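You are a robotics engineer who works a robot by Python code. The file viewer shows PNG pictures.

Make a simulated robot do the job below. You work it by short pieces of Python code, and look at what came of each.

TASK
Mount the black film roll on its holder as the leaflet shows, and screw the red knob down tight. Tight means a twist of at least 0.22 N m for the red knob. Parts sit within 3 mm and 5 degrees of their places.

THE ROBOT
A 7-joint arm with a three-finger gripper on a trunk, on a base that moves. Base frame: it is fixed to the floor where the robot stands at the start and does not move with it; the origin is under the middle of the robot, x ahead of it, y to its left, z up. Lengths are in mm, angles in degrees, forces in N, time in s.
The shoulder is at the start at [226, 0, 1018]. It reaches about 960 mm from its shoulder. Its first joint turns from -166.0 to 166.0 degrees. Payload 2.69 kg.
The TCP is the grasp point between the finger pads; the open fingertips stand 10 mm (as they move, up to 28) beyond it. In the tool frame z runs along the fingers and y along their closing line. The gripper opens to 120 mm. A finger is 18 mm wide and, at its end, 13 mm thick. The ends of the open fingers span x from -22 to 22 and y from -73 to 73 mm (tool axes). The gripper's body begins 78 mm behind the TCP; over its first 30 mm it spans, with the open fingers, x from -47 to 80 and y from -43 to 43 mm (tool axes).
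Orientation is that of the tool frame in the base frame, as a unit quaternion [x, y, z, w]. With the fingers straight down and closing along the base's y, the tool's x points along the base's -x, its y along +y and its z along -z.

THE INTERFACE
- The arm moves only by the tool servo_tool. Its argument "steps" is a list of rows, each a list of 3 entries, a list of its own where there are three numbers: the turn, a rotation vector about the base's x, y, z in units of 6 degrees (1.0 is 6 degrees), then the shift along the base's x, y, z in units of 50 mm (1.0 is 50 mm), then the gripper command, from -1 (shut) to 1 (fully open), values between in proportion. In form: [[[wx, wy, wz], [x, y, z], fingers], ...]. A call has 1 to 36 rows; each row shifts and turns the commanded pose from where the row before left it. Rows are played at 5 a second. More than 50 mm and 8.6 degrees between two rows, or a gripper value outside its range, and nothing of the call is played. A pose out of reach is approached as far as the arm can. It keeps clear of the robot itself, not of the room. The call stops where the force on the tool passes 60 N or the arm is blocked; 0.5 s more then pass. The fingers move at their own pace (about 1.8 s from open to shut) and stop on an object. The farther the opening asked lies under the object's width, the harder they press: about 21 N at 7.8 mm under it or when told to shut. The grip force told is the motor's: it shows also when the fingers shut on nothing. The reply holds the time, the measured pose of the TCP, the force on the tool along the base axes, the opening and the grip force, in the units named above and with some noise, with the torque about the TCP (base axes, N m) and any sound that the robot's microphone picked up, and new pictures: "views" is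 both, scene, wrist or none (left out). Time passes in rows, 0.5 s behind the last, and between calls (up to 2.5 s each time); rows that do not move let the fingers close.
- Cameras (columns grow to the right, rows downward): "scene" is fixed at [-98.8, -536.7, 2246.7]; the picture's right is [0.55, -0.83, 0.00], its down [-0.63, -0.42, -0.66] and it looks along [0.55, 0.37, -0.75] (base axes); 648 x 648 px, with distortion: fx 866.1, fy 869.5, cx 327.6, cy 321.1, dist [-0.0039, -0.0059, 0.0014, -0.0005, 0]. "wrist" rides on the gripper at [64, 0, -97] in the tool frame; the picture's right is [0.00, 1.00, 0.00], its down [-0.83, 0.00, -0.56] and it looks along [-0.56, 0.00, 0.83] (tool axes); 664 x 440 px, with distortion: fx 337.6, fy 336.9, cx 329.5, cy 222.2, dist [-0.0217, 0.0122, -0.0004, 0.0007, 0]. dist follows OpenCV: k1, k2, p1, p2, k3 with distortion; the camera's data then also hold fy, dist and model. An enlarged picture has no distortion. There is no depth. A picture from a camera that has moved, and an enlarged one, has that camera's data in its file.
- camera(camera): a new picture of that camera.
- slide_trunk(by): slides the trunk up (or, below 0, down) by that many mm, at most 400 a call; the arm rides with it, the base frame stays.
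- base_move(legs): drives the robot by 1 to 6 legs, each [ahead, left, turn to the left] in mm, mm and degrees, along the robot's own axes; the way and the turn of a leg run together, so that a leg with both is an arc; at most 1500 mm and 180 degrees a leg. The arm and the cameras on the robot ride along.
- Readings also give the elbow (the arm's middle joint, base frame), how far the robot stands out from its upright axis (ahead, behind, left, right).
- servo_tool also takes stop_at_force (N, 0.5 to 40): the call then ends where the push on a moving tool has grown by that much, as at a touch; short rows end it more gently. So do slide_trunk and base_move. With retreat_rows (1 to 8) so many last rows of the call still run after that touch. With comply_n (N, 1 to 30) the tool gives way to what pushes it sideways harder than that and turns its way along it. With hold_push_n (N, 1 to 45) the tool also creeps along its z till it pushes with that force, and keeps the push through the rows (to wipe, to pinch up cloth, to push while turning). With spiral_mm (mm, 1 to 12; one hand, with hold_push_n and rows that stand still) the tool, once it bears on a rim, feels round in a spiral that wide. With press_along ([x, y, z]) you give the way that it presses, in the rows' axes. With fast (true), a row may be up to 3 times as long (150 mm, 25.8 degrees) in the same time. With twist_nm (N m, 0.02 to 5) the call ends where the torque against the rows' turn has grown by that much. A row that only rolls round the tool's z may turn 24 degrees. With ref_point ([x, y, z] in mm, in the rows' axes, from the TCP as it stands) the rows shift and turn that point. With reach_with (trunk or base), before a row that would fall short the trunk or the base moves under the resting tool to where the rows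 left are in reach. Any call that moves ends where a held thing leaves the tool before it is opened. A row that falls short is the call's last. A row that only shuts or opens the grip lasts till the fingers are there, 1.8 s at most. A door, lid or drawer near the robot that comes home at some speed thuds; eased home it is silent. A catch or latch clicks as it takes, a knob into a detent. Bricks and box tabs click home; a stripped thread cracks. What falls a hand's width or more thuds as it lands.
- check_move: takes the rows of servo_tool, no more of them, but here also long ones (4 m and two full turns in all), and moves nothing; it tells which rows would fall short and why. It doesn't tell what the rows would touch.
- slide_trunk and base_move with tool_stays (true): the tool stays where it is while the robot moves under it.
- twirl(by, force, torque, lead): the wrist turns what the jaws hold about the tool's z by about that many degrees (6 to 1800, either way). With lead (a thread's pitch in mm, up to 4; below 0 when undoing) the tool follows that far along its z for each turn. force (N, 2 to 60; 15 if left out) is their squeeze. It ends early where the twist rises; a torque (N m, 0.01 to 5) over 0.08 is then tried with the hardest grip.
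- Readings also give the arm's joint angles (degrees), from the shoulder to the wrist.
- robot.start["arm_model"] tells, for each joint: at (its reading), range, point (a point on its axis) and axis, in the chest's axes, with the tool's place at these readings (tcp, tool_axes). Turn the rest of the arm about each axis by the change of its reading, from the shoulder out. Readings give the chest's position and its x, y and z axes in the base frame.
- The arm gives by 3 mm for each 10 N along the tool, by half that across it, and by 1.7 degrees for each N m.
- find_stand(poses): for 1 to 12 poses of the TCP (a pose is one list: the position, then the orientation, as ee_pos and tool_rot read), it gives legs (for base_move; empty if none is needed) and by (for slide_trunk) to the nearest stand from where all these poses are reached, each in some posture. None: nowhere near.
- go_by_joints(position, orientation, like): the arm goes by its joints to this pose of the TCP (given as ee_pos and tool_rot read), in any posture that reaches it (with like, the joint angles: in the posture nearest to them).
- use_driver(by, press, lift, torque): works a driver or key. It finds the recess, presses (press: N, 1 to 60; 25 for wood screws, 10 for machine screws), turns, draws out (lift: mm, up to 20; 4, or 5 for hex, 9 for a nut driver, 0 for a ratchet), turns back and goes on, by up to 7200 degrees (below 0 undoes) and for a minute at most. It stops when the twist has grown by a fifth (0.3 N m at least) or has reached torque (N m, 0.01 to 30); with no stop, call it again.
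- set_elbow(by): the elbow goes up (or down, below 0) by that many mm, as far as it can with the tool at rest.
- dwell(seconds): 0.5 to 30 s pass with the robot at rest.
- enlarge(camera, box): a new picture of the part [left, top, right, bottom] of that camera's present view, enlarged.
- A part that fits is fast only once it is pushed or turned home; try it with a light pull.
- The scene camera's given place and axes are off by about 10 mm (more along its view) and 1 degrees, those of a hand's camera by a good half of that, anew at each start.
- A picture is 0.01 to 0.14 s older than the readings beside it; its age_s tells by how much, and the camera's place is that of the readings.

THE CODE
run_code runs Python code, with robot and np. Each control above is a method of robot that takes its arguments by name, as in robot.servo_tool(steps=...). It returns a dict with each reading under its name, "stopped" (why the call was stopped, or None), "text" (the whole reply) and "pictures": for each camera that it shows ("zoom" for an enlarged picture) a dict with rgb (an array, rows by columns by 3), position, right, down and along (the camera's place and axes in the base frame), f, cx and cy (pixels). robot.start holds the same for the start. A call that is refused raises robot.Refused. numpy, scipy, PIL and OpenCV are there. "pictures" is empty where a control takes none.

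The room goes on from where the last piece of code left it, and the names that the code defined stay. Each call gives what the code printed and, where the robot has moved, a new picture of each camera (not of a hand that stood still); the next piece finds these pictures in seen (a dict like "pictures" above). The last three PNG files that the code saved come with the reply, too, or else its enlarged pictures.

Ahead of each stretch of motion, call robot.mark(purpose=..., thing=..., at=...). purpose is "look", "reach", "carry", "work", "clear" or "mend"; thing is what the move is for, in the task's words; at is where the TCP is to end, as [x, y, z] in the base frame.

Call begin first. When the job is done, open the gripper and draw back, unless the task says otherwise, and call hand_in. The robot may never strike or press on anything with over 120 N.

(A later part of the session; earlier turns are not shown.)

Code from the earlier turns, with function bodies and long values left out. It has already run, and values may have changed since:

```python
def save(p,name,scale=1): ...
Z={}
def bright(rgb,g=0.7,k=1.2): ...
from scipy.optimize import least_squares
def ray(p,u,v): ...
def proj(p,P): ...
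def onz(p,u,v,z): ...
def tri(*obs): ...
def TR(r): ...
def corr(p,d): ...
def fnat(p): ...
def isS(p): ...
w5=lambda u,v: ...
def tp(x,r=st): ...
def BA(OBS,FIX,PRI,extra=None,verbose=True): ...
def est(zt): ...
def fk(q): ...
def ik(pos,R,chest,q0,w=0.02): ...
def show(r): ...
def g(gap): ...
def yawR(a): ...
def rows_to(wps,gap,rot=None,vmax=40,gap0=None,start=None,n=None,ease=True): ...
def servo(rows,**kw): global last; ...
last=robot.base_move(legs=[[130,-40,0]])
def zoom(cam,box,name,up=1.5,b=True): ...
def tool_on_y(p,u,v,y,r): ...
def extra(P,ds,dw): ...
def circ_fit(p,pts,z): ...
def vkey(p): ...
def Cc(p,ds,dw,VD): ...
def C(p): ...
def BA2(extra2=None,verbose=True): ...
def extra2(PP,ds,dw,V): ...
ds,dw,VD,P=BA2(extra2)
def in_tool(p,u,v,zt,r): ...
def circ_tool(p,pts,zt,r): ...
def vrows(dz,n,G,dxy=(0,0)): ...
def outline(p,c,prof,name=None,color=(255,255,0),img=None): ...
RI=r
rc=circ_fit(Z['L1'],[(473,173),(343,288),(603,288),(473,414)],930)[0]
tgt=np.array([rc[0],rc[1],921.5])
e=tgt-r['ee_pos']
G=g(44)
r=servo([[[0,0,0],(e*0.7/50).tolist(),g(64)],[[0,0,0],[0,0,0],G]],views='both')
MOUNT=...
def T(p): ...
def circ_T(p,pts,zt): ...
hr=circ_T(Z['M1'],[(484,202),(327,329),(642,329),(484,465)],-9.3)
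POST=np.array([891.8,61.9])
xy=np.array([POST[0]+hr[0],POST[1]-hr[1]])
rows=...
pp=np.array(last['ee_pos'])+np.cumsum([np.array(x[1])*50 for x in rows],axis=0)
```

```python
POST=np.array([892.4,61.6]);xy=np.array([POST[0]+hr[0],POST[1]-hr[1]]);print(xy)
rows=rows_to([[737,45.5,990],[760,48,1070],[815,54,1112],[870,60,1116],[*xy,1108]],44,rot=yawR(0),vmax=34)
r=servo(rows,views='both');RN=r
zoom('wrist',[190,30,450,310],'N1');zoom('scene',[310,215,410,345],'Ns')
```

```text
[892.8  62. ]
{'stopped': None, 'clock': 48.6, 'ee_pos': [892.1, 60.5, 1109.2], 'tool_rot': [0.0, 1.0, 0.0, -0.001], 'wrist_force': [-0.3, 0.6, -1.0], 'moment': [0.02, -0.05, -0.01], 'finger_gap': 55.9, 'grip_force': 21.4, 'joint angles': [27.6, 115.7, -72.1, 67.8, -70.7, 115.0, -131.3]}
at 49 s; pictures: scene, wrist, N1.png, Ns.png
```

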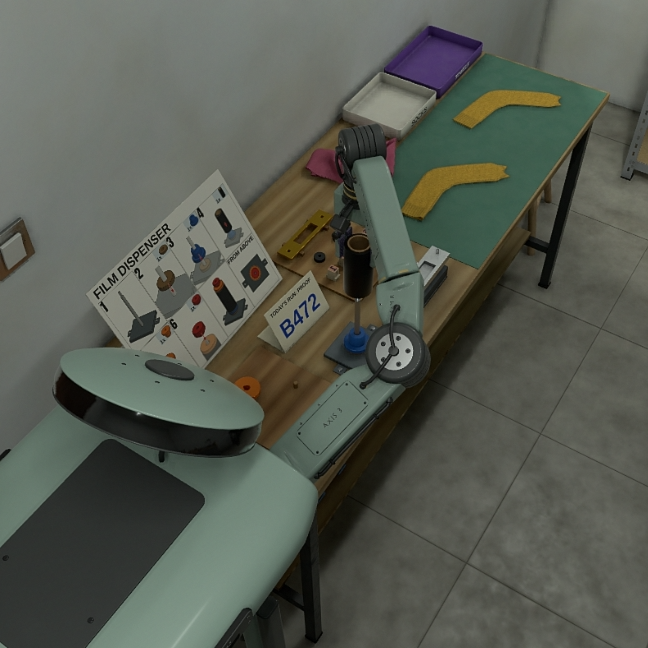

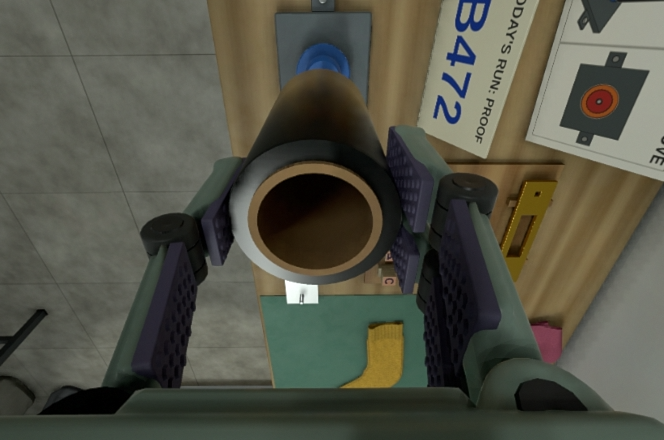

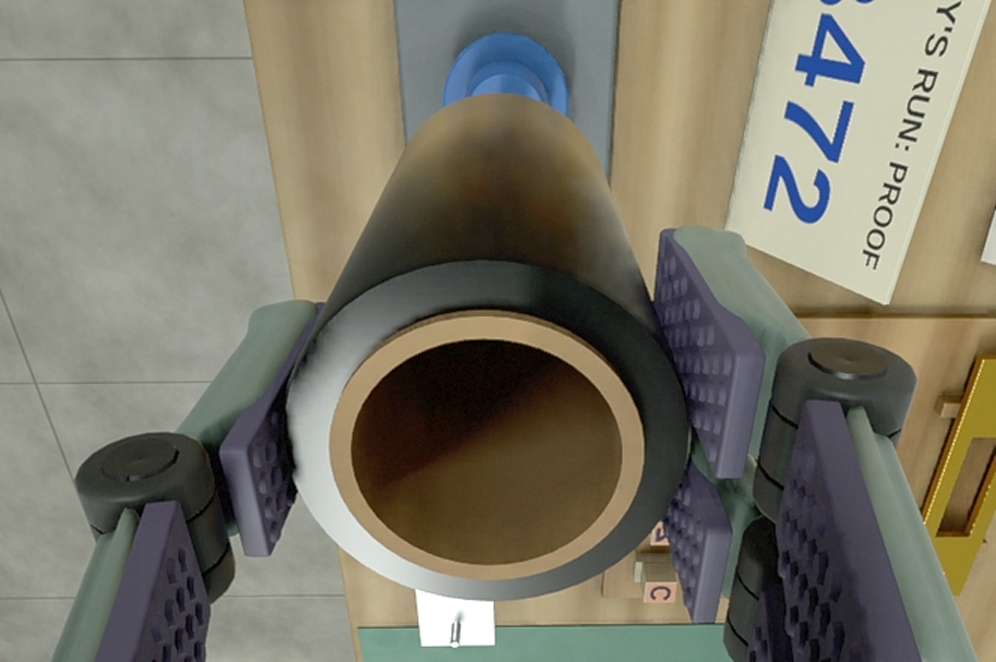

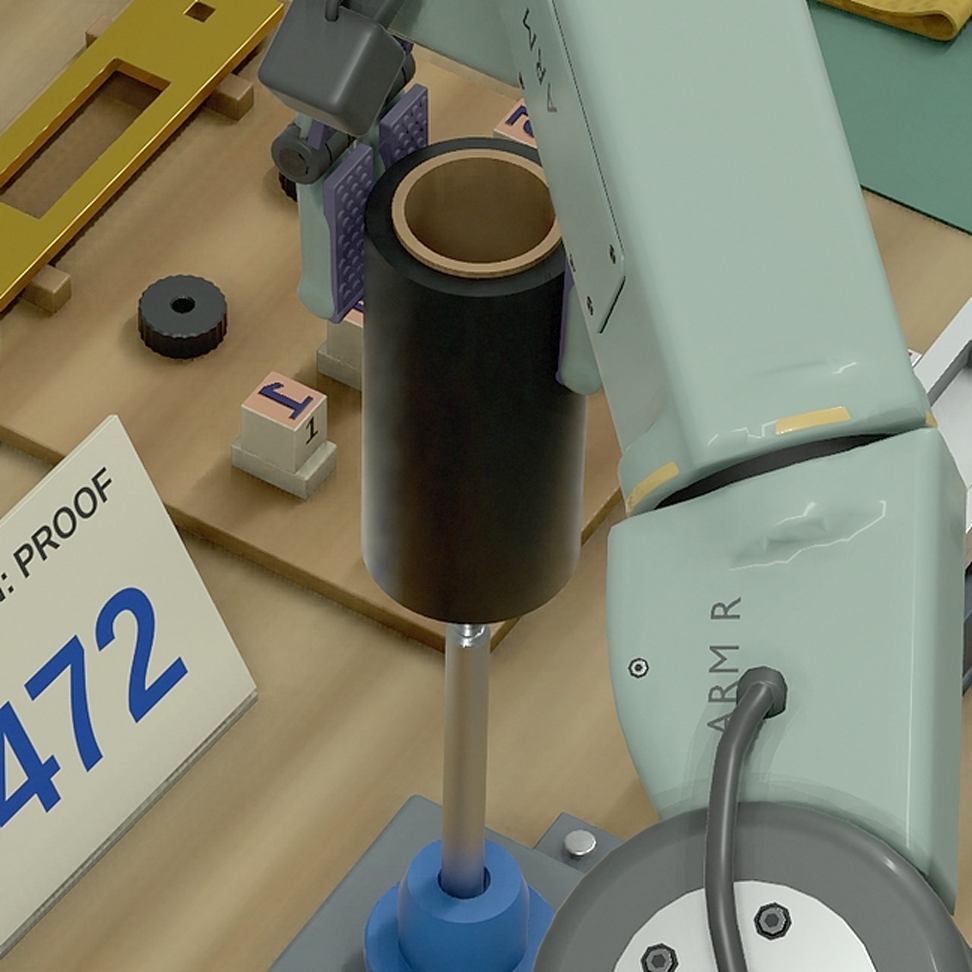

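```python
rows=rows_to([[*xy,1080],[*xy,977]],44,rot=yawR(0),vmax=30)
r=servo(rows,views='none')
e=xy-np.array(r['ee_pos'][:2]);print(e)
zoom('scene',[320,285,400,370],'Os')
dz=941-r['ee_pos'][2]
r=servo(vrows(dz,8,G,e*0.7),stop_at_force=8,views='both');RO=r
zoom('wrist',[190,30,450,310],'O1');zoom('scene',[320,285,400,370],'Os2')
```

```text
{'stopped': None, 'clock': 50.2, 'ee_pos': [894.0, 62.6, 975.7], 'tool_rot': [0.001, 1.0, 0.0, -0.001], 'wrist_force': [0.4, 0.5, -1.5], 'moment': [0.0, 0.0, 0.0], 'finger_gap': 55.9, 'grip_force': 20.8, 'joint angles': [33.1, 104.8, -77.1, 84.2, -76.0, 104.0, -125.5]}
[-1.2 -0.6]
{'stopped': "stopped in row 8: the force on the tool changed by as much as was asked; the commanded pose now lies on the row's line, as far along as the tool got", 'clock': 52.7, 'ee_pos': [893.3, 61.4, 944.4], 'tool_rot': [0.0, 1.0, 0.001, -0.001], 'wrist_force': [-0.1, -0.7, 0.4], 'moment': [0.02, -0.05, 0.03], 'finger_gap': 55.9, 'grip_force': 21.1, 'joint angles': [34.1, 102.5, -78.8, 87.1, -77.7, 101.6, -124.5]}
at 53 s; pictures: scene, wrist, Os.png, O1.png, Os2.png
```

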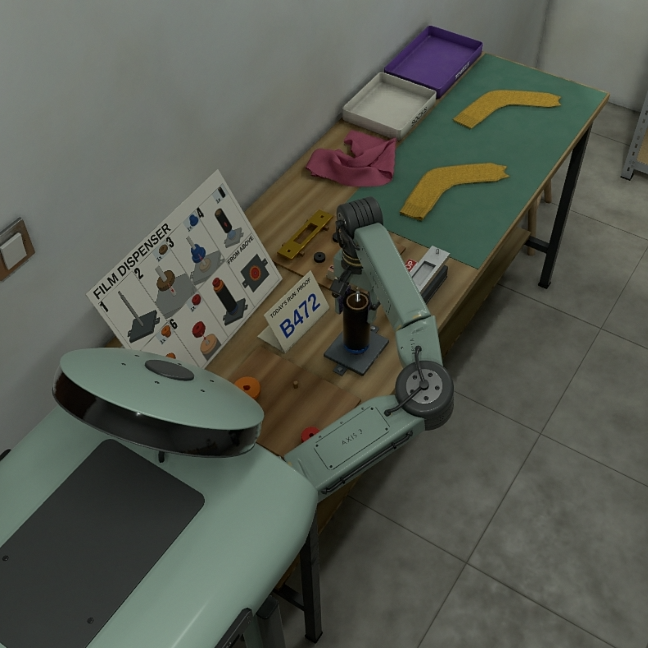

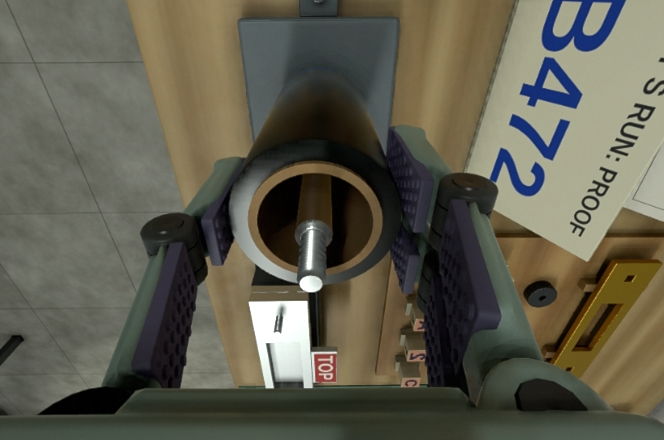

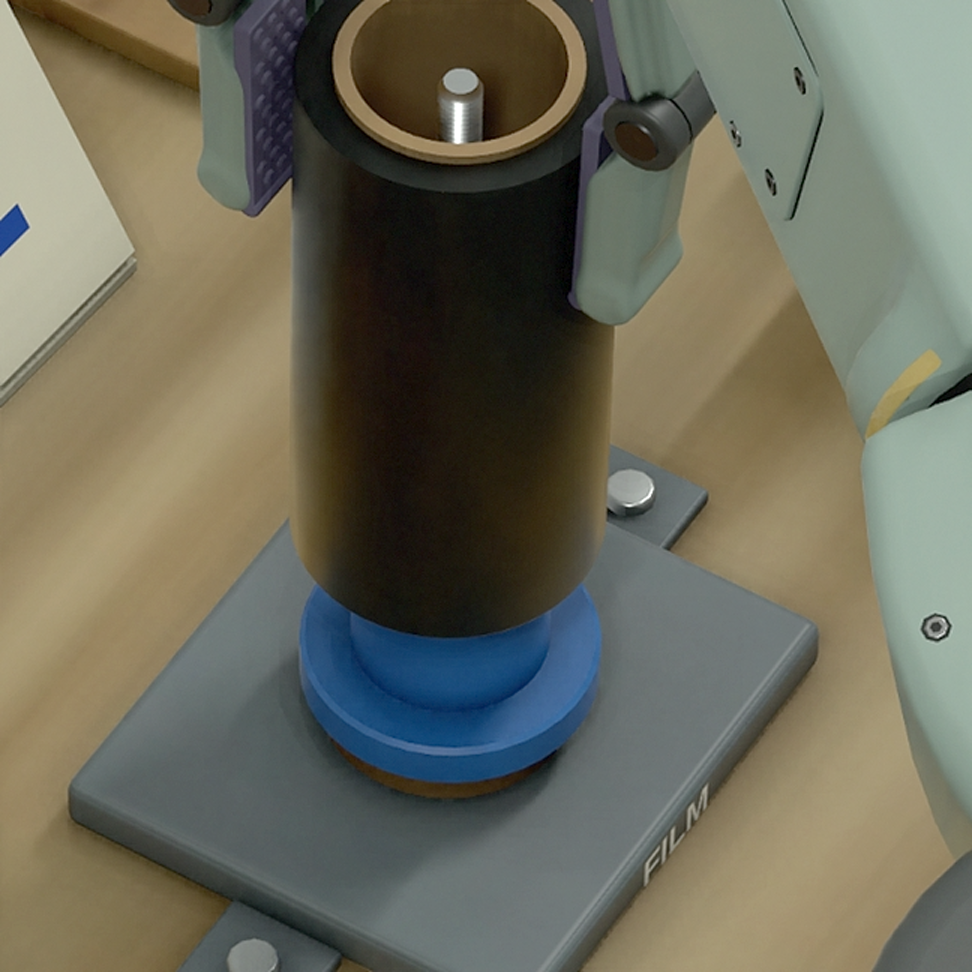

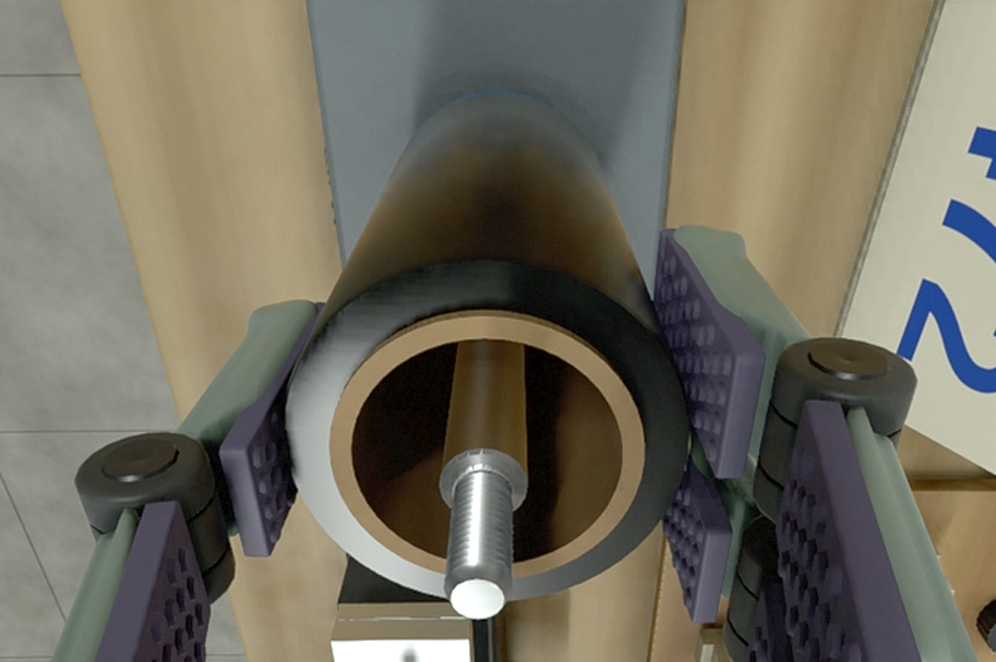

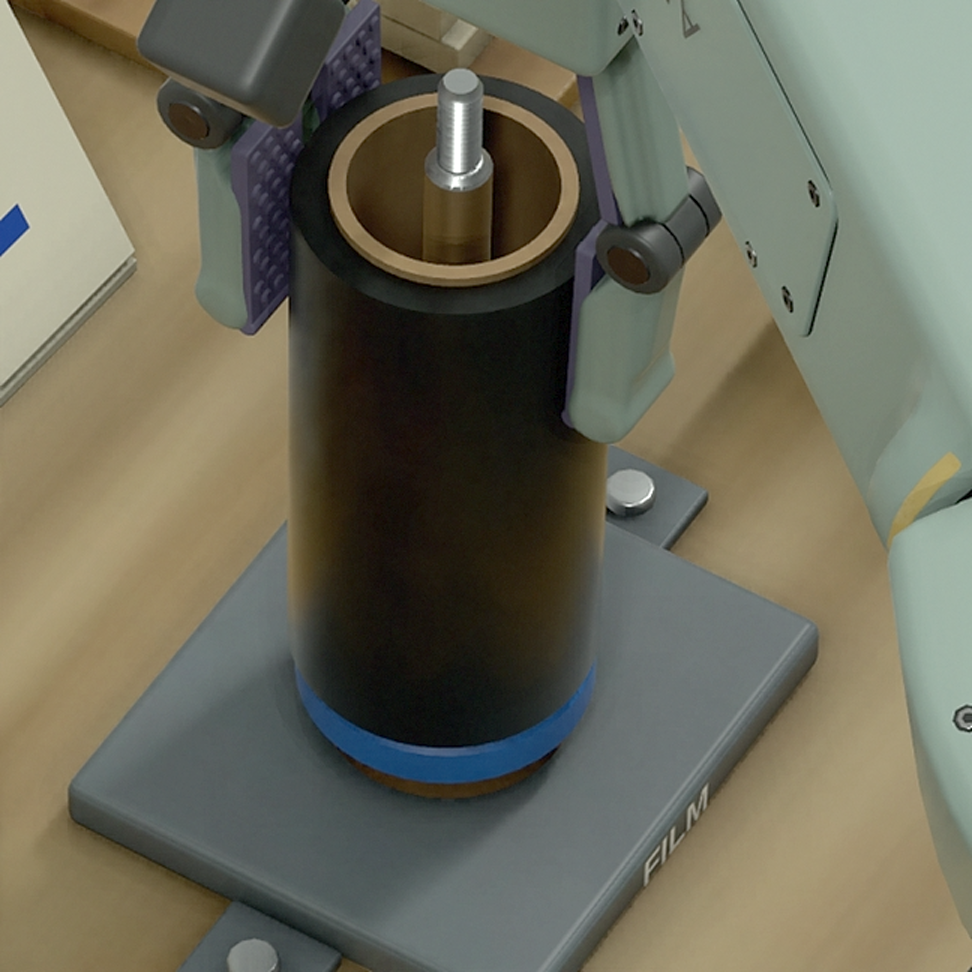

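```python
og=tri((C(RI['pictures']['wrist']),543,271),(C(Z['a']),176,344),(C(Z['A2']),565,206));print(og);og=og[0]
robot.mark(purpose='clear',thing='black film roll',at=[835,72,995])
r=servo([[[0,0,0],[0,0,0],g(74)]],views='none')
robot.mark(purpose='reach',thing='orange cone',at=[og[0],og[1],860])
rows=rows_to([[878,61.5,972],[835,70,997],[740,135,985],[672,172,940],[og[0],og[1],900]],76,rot=yawR(0),vmax=40)
print(robot.check_move(steps=rows)['text'])
r=servo(rows,views='both');RP=r
zoom('wrist',[210,60,450,270],'P1');zoom('scene',[320,285,400,370],'Ps')
print(proj(C(Z['P1']),og))
```

```text
(array([660.4, 178.8, 840.1]), [0.3, 0.4, 0.2])
{'stopped': None, 'clock': 53.4, 'ee_pos': [892.8, 61.5, 944.7], 'tool_rot': [0.0, 1.0, 0.0, -0.001], 'wrist_force': [0.5, 0.1, 0.1], 'moment': [-0.01, 0.01, 0.03], 'finger_gap': 73.4, 'grip_force': 0.0, 'joint angles': [34.2, 102.4, -78.9, 87.2, -77.8, 101.5, -124.5]}
every row is in reach
{'stopped': None, 'clock': 55.9, 'ee_pos': [660.3, 180.8, 899.9], 'tool_rot': [-0.001, 1.0, 0.0, -0.001], 'wrist_force': [-0.8, -0.3, 0.2], 'moment': [0.01, -0.02, 0.0], 'finger_gap': 75.3, 'grip_force': 0.0, 'joint angles': [29.7, 105.1, -77.8, 125.3, -70.5, 91.0, -82.6]}
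[[460.9 288.9]]
at 56 s; pictures: scene, wrist, P1.png, Ps.png
```

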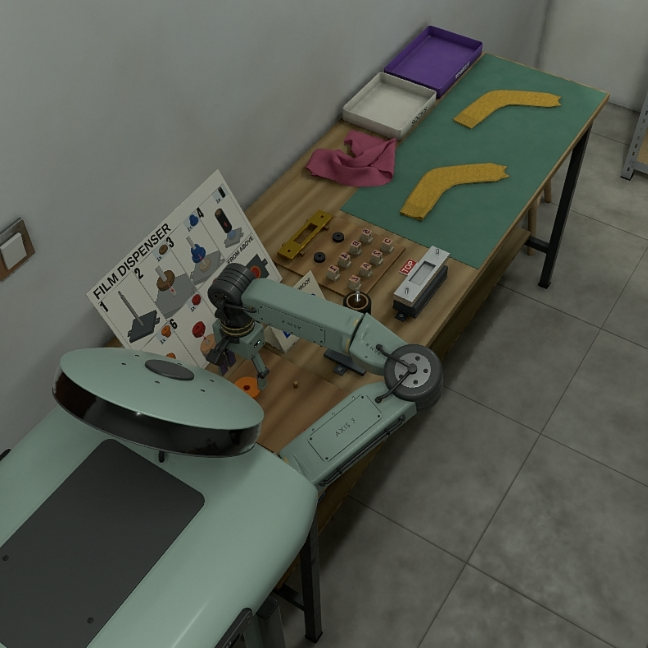

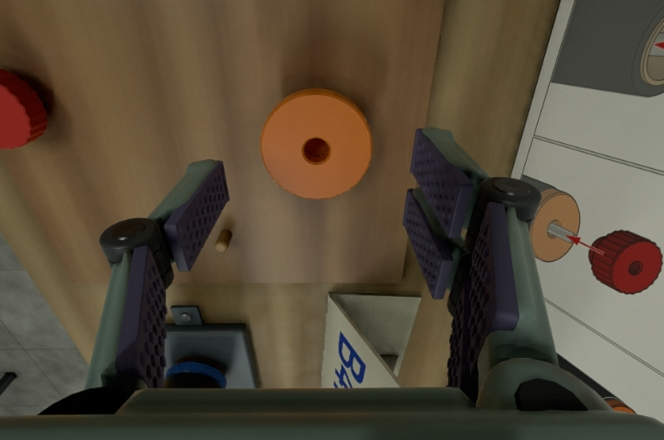

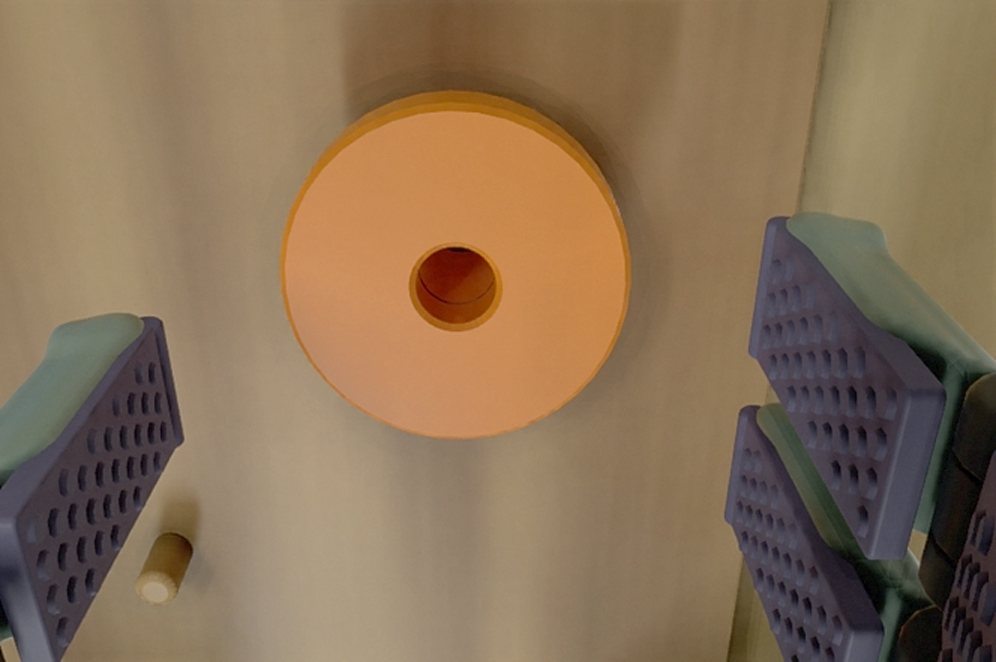

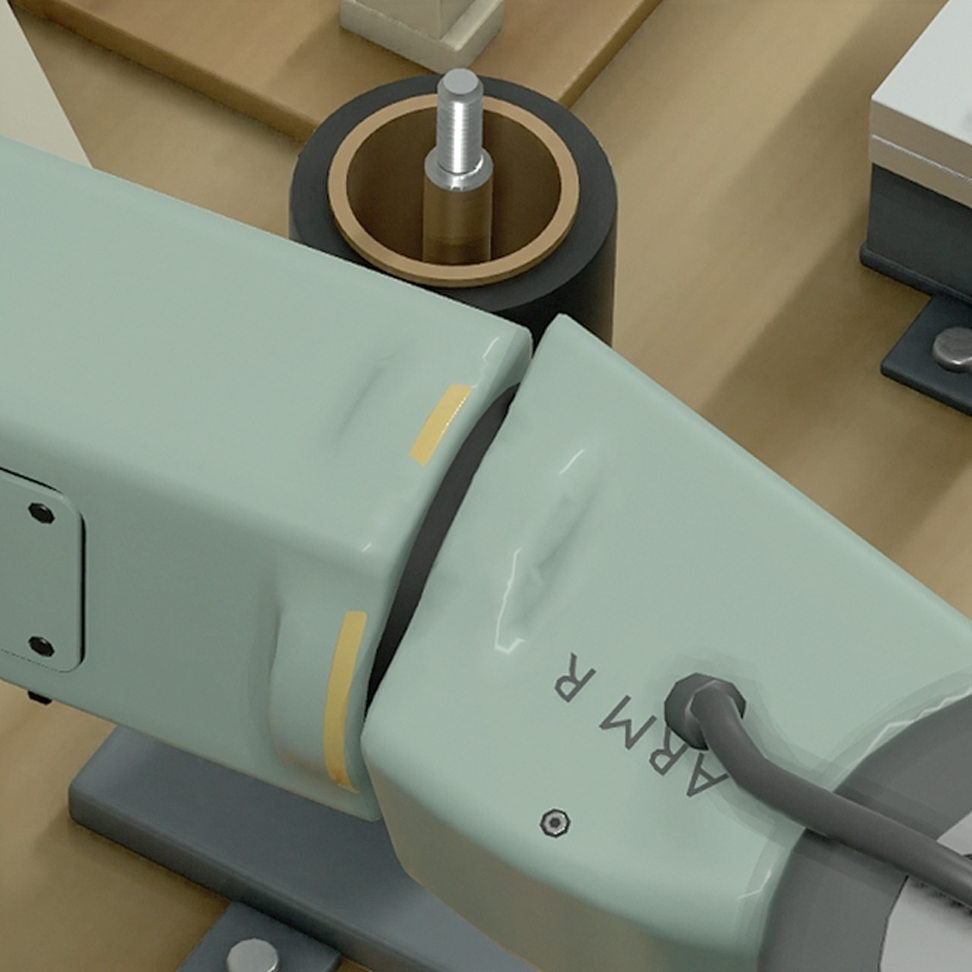

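```python
for z in (840,842,844): print(z,circ_fit(Z['P1'],[(456,103),(280,272),(632,272),(456,439)],z-1)[0],circ_fit(Z['P1'],[(456,242),(409,286),(503,286),(456,332)],z)[0])
oc=circ_fit(Z['P1'],[(456,242),(409,286),(503,286),(456,332)],842)[0]
p0,R0=TR(RP);oc2=p0+R0@np.r_[circ_T(Z['P1'],[(456,242),(409,286),(503,286),(456,332)],p0[2]-842)[:2],p0[2]-842];print(oc2)
tgt=np.r_[(oc[:2]+oc2[:2])/2,859.5]
rows=rows_to([[tgt[0],tgt[1],880],tgt],68,gap0=76,rot=yawR(0),vmax=16)
r=servo(rows,views='none')
e=tgt-r['ee_pos'];print(e)
G=g(42)
r=servo([[[0,0,0],(e*0.6/50).tolist(),g(62)],[[0,0,0],[0,0,0],G]],views='both');RQ=r
zoom('wrist',[210,90,450,280],'Q1')
```

```text
840 [660.3 178.1  28.5] [660.3 178.    7.6]
842 [659.6 178.1  28.1] [659.5 178.1   7.5]
844 [658.8 178.2  27.8] [658.7 178.1   7.4]
[660.  179.3 842. ]
{'stopped': None, 'clock': 56.8, 'ee_pos': [660.1, 177.2, 858.8], 'tool_rot': [0.0, 1.0, -0.001, 0.0], 'wrist_force': [-0.5, -0.2, 0.0], 'moment': [0.02, 0.04, -0.01], 'finger_gap': 67.9, 'grip_force': 0.0, 'joint angles': [29.8, 102.6, -82.9, 127.5, -75.6, 87.9, -81.7]}
[-0.3  1.5  0.7]
{'stopped': None, 'clock': 57.6, 'ee_pos': [660.9, 177.1, 858.9], 'tool_rot': [0.0, 1.0, 0.0, 0.0], 'wrist_force': [-0.1, -0.5, -0.1], 'moment': [0.02, -0.02, 0.04], 'finger_gap': 54.9, 'grip_force': 20.8, 'joint angles': [29.7, 102.6, -82.9, 127.4, -75.6, 87.9, -81.8]}
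at 58 s; pictures: scene, wrist, Q1.png
```

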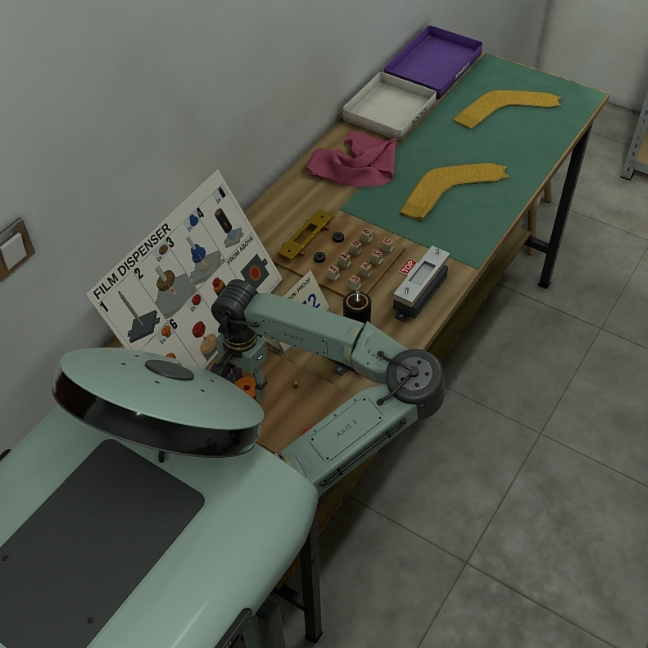

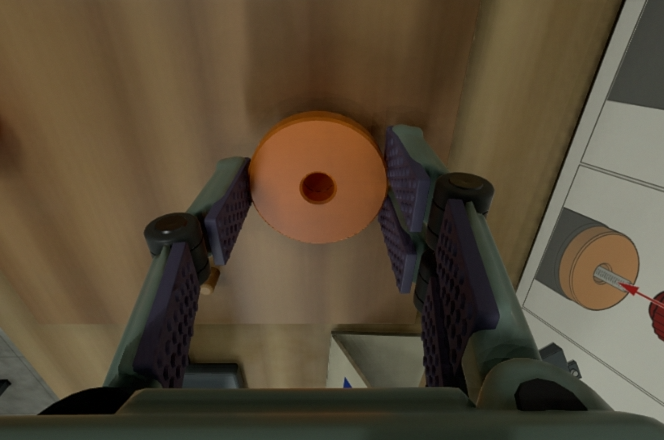

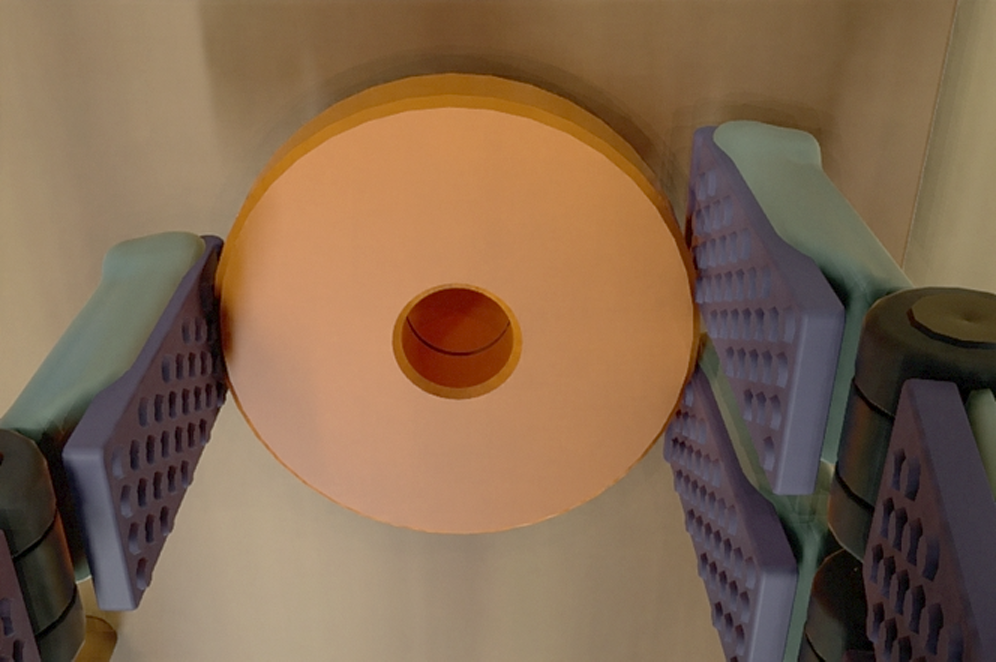

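```python
hp=[(457,283),(392,341),(522,341),(457,400)]
for zt in(16,17,18): print(zt,circ_T(Z['Q1'],hp,zt),circ_T(Z['Q1'],[(457,95),(216,315),(699,315),(457,534)],zt+1))
ho=circ_T(Z['Q1'],hp,17)
xy=np.array([POST[0]+ho[0],POST[1]-ho[1]]);print(xy)
robot.mark(purpose='carry',thing='orange cone',at=[xy[0],xy[1],981])
rows=rows_to([[662,177,900],[710,150,990],[800,100,1046],[876,67,1052],[*xy,1040]],42,rot=yawR(0),vmax=38)
print(robot.check_move(steps=rows)['text'])
r=servo(rows+[[[0,0,0],[0,0,0],G]],views='both');RR=r
zoom('wrist',[210,50,450,280],'R1');zoom('scene',[325,255,390,320],'Rs')
```

```text
16 [1.1 0.1 7.4] [ 1.   0.3 27.6]
17 [0.5 0.1 7.5] [ 0.5  0.2 27.9]
18 [0.  0.1 7.5] [-0.   0.2 28.1]
[892.9  61.5]
every row is in reach
{'stopped': None, 'clock': 60.5, 'ee_pos': [892.6, 62.3, 1040.3], 'tool_rot': [0.0, 1.0, -0.001, 0.0], 'wrist_force': [0.7, -0.3, -0.5], 'moment': [0.01, -0.02, 0.03], 'finger_gap': 54.9, 'grip_force': 21.0, 'joint angles': [30.8, 109.2, -73.0, 77.7, -73.7, 110.0, -127.3]}
at 60 s; pictures: scene, wrist, R1.png, Rs.png
```

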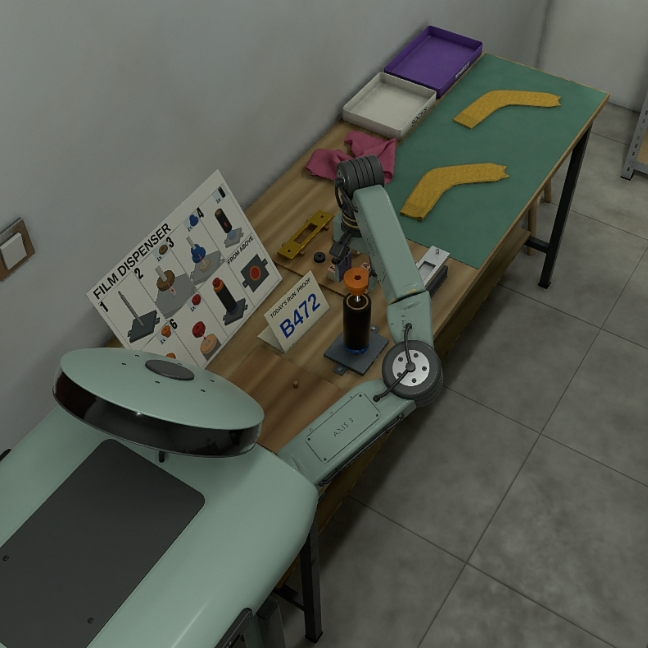

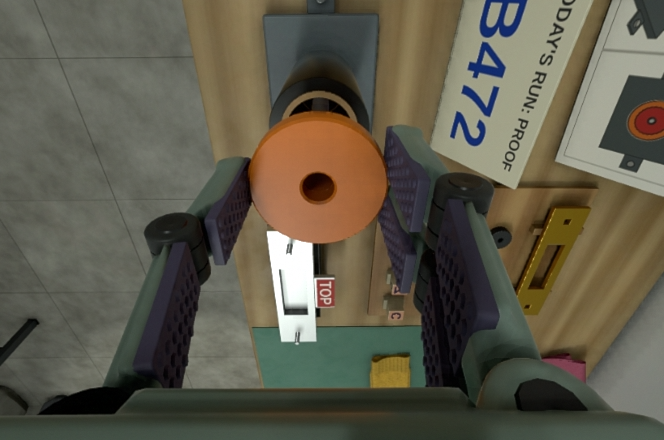

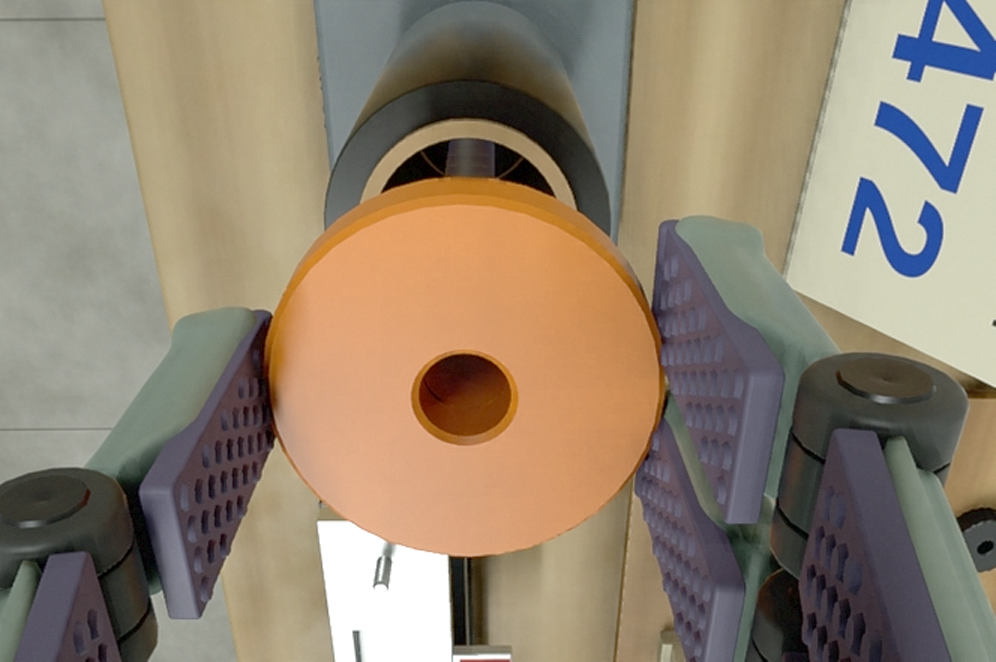

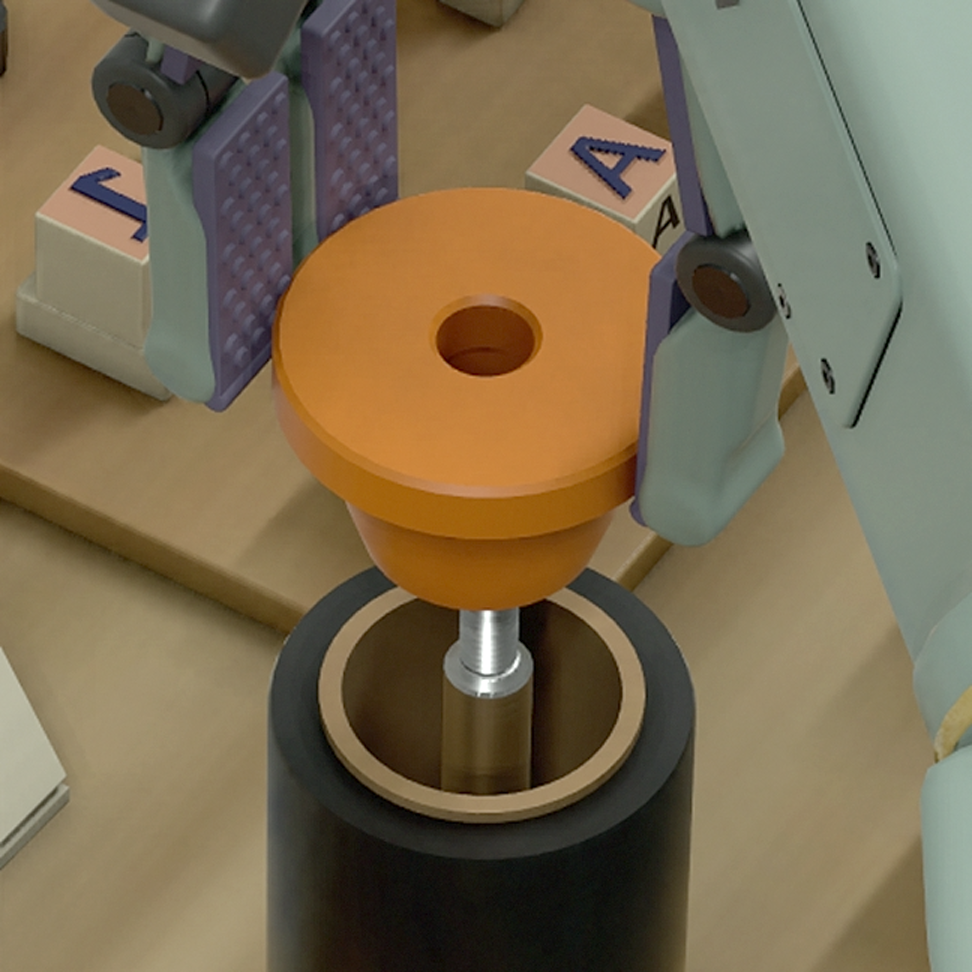

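```python
o,d=ray(T(Z['R1']),471.5,160);X=o+d*(0-o[0])/d[0];print('post in tool',X)
o,d=ray(T(Z['O1']),484,478);X2=o+d*(0-o[0])/d[0];print('post in tool (O)',X2,RO['ee_pos'])
dy=ho[1]-X[1]   # cone minus post
dx=(-1.15+0.83*dy)/0.55;print('cone minus post',dx,dy)
c=np.array([-np.clip(dx,-1.2,1.2),-dy]);print(c)
rows=[[[0,0,0],[c[0]/50,c[1]/50,-2/50],G]]+vrows(-62,13,G)
r=servo(rows,stop_at_force=8,views='both');RS=r
zoom('wrist',[210,90,450,280],'S1');zoom('scene',[325,265,390,330],'Ss')
```

```text
post in tool [  0.   -0.6 148.4]
post in tool (O) [  0.   -0.7 -12.6] [893.3, 61.4, 944.4]
cone minus post -0.9655067659222256 0.745748528605754
[ 1.  -0.7]
{'stopped': "stopped in row 14: the force on the tool changed by as much as was asked; the commanded pose now lies on the row's line, as far along as the tool got", 'clock': 64.0, 'ee_pos': [893.4, 62.7, 983.4], 'tool_rot': [-0.001, 1.0, 0.0, 0.001], 'wrist_force': [0.7, 0.6, 0.7], 'moment': [-0.05, -0.01, 0.0], 'finger_gap': 54.9, 'grip_force': 21.2, 'joint angles': [33.7, 107.3, -78.7, 84.1, -73.5, 102.5, -126.1]}
at 64 s; pictures: scene, wrist, S1.png, Ss.png
```

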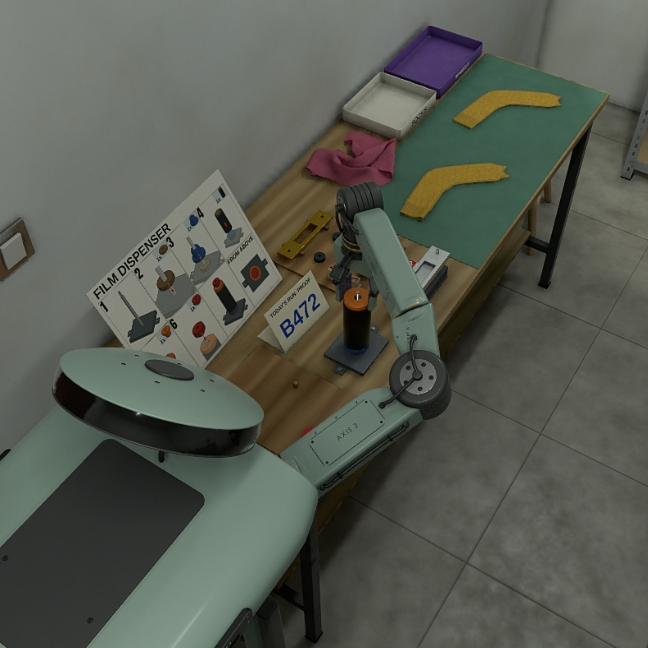

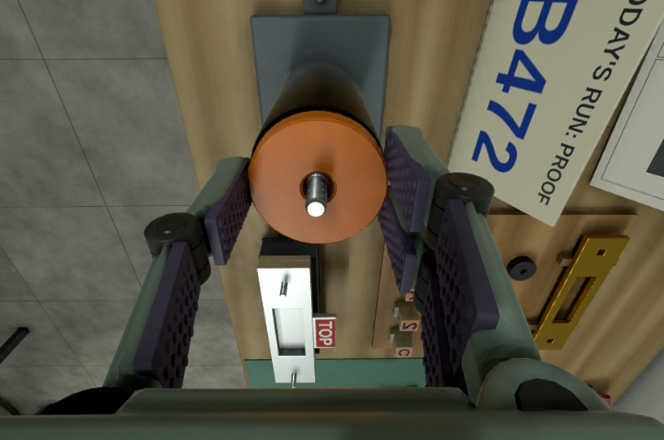

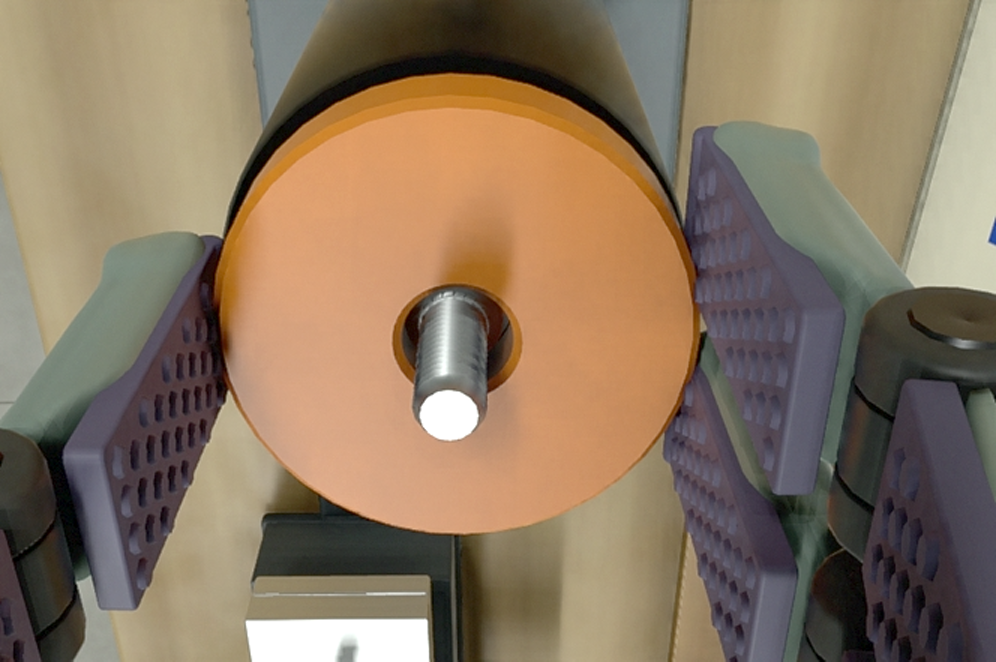

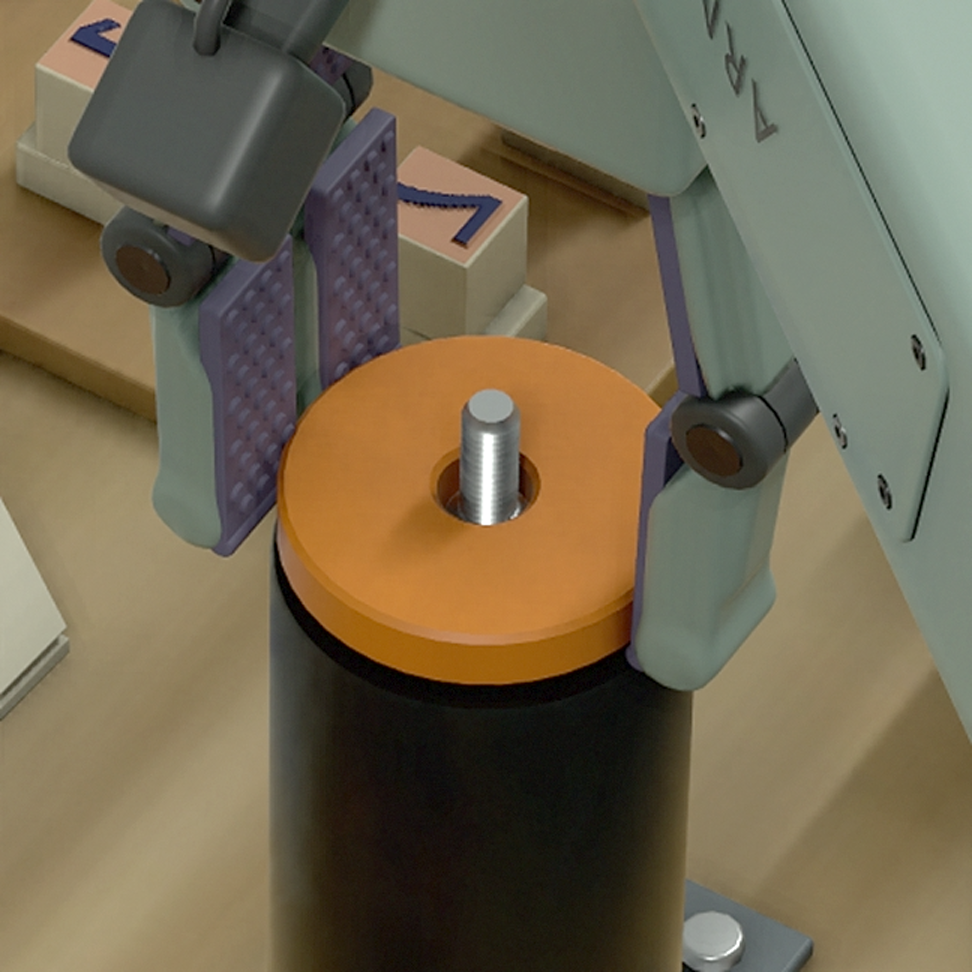

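```python
kn=tri((C(Z['I3']),446,385),(C(Z['b']),455,325),(C(Z['A1']),218,436),(C(Z['H1']),62,385));print(kn);kn=kn[0]
robot.mark(purpose='clear',thing='orange cone',at=[840,55,1015])
r=servo([[[0,0,0],[0,0,0],g(66)]],views='none')
zoom('scene',[325,265,390,330],'Ss2')
robot.mark(purpose='reach',thing='red knob',at=[kn[0],kn[1],842])
rows=rows_to([[880,61.5,1005],[840,55,1018],[730,28,985],[655,12,925],[kn[0],kn[1],882]],58,gap0=66,rot=yawR(0),vmax=40)
print(robot.check_move(steps=rows)['text'])
r=servo(rows,views='both');RT=r
zoom('wrist',[230,70,420,240],'T1');zoom('scene',[320,285,400,370],'Ts')
print(proj(C(Z['T1']),kn))
```

```text
(array([644. ,  10. , 827.8]), [0.7, 0.3, 0.2, 0.3])
{'stopped': None, 'clock': 64.5, 'ee_pos': [893.4, 62.8, 983.3], 'tool_rot': [-0.001, 1.0, 0.0, 0.001], 'wrist_force': [0.3, 0.9, 0.2], 'moment': [0.0, 0.01, 0.03], 'finger_gap': 65.9, 'grip_force': 0.0, 'joint angles': [33.7, 107.3, -78.7, 84.1, -73.5, 102.5, -126.1]}
every row is in reach
{'stopped': None, 'clock': 67.0, 'ee_pos': [642.5, 8.8, 882.0], 'tool_rot': [-0.001, 1.0, 0.002, -0.001], 'wrist_force': [0.2, -0.6, 0.1], 'moment': [0.02, -0.03, 0.0], 'finger_gap': 59.0, 'grip_force': 0.1, 'joint angles': [62.8, 99.3, -73.2, 141.0, -71.0, 93.0, -100.0]}
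[[478.  338.5]]
at 67 s; pictures: scene, wrist, Ss2.png, T1.png, Ts.png
```

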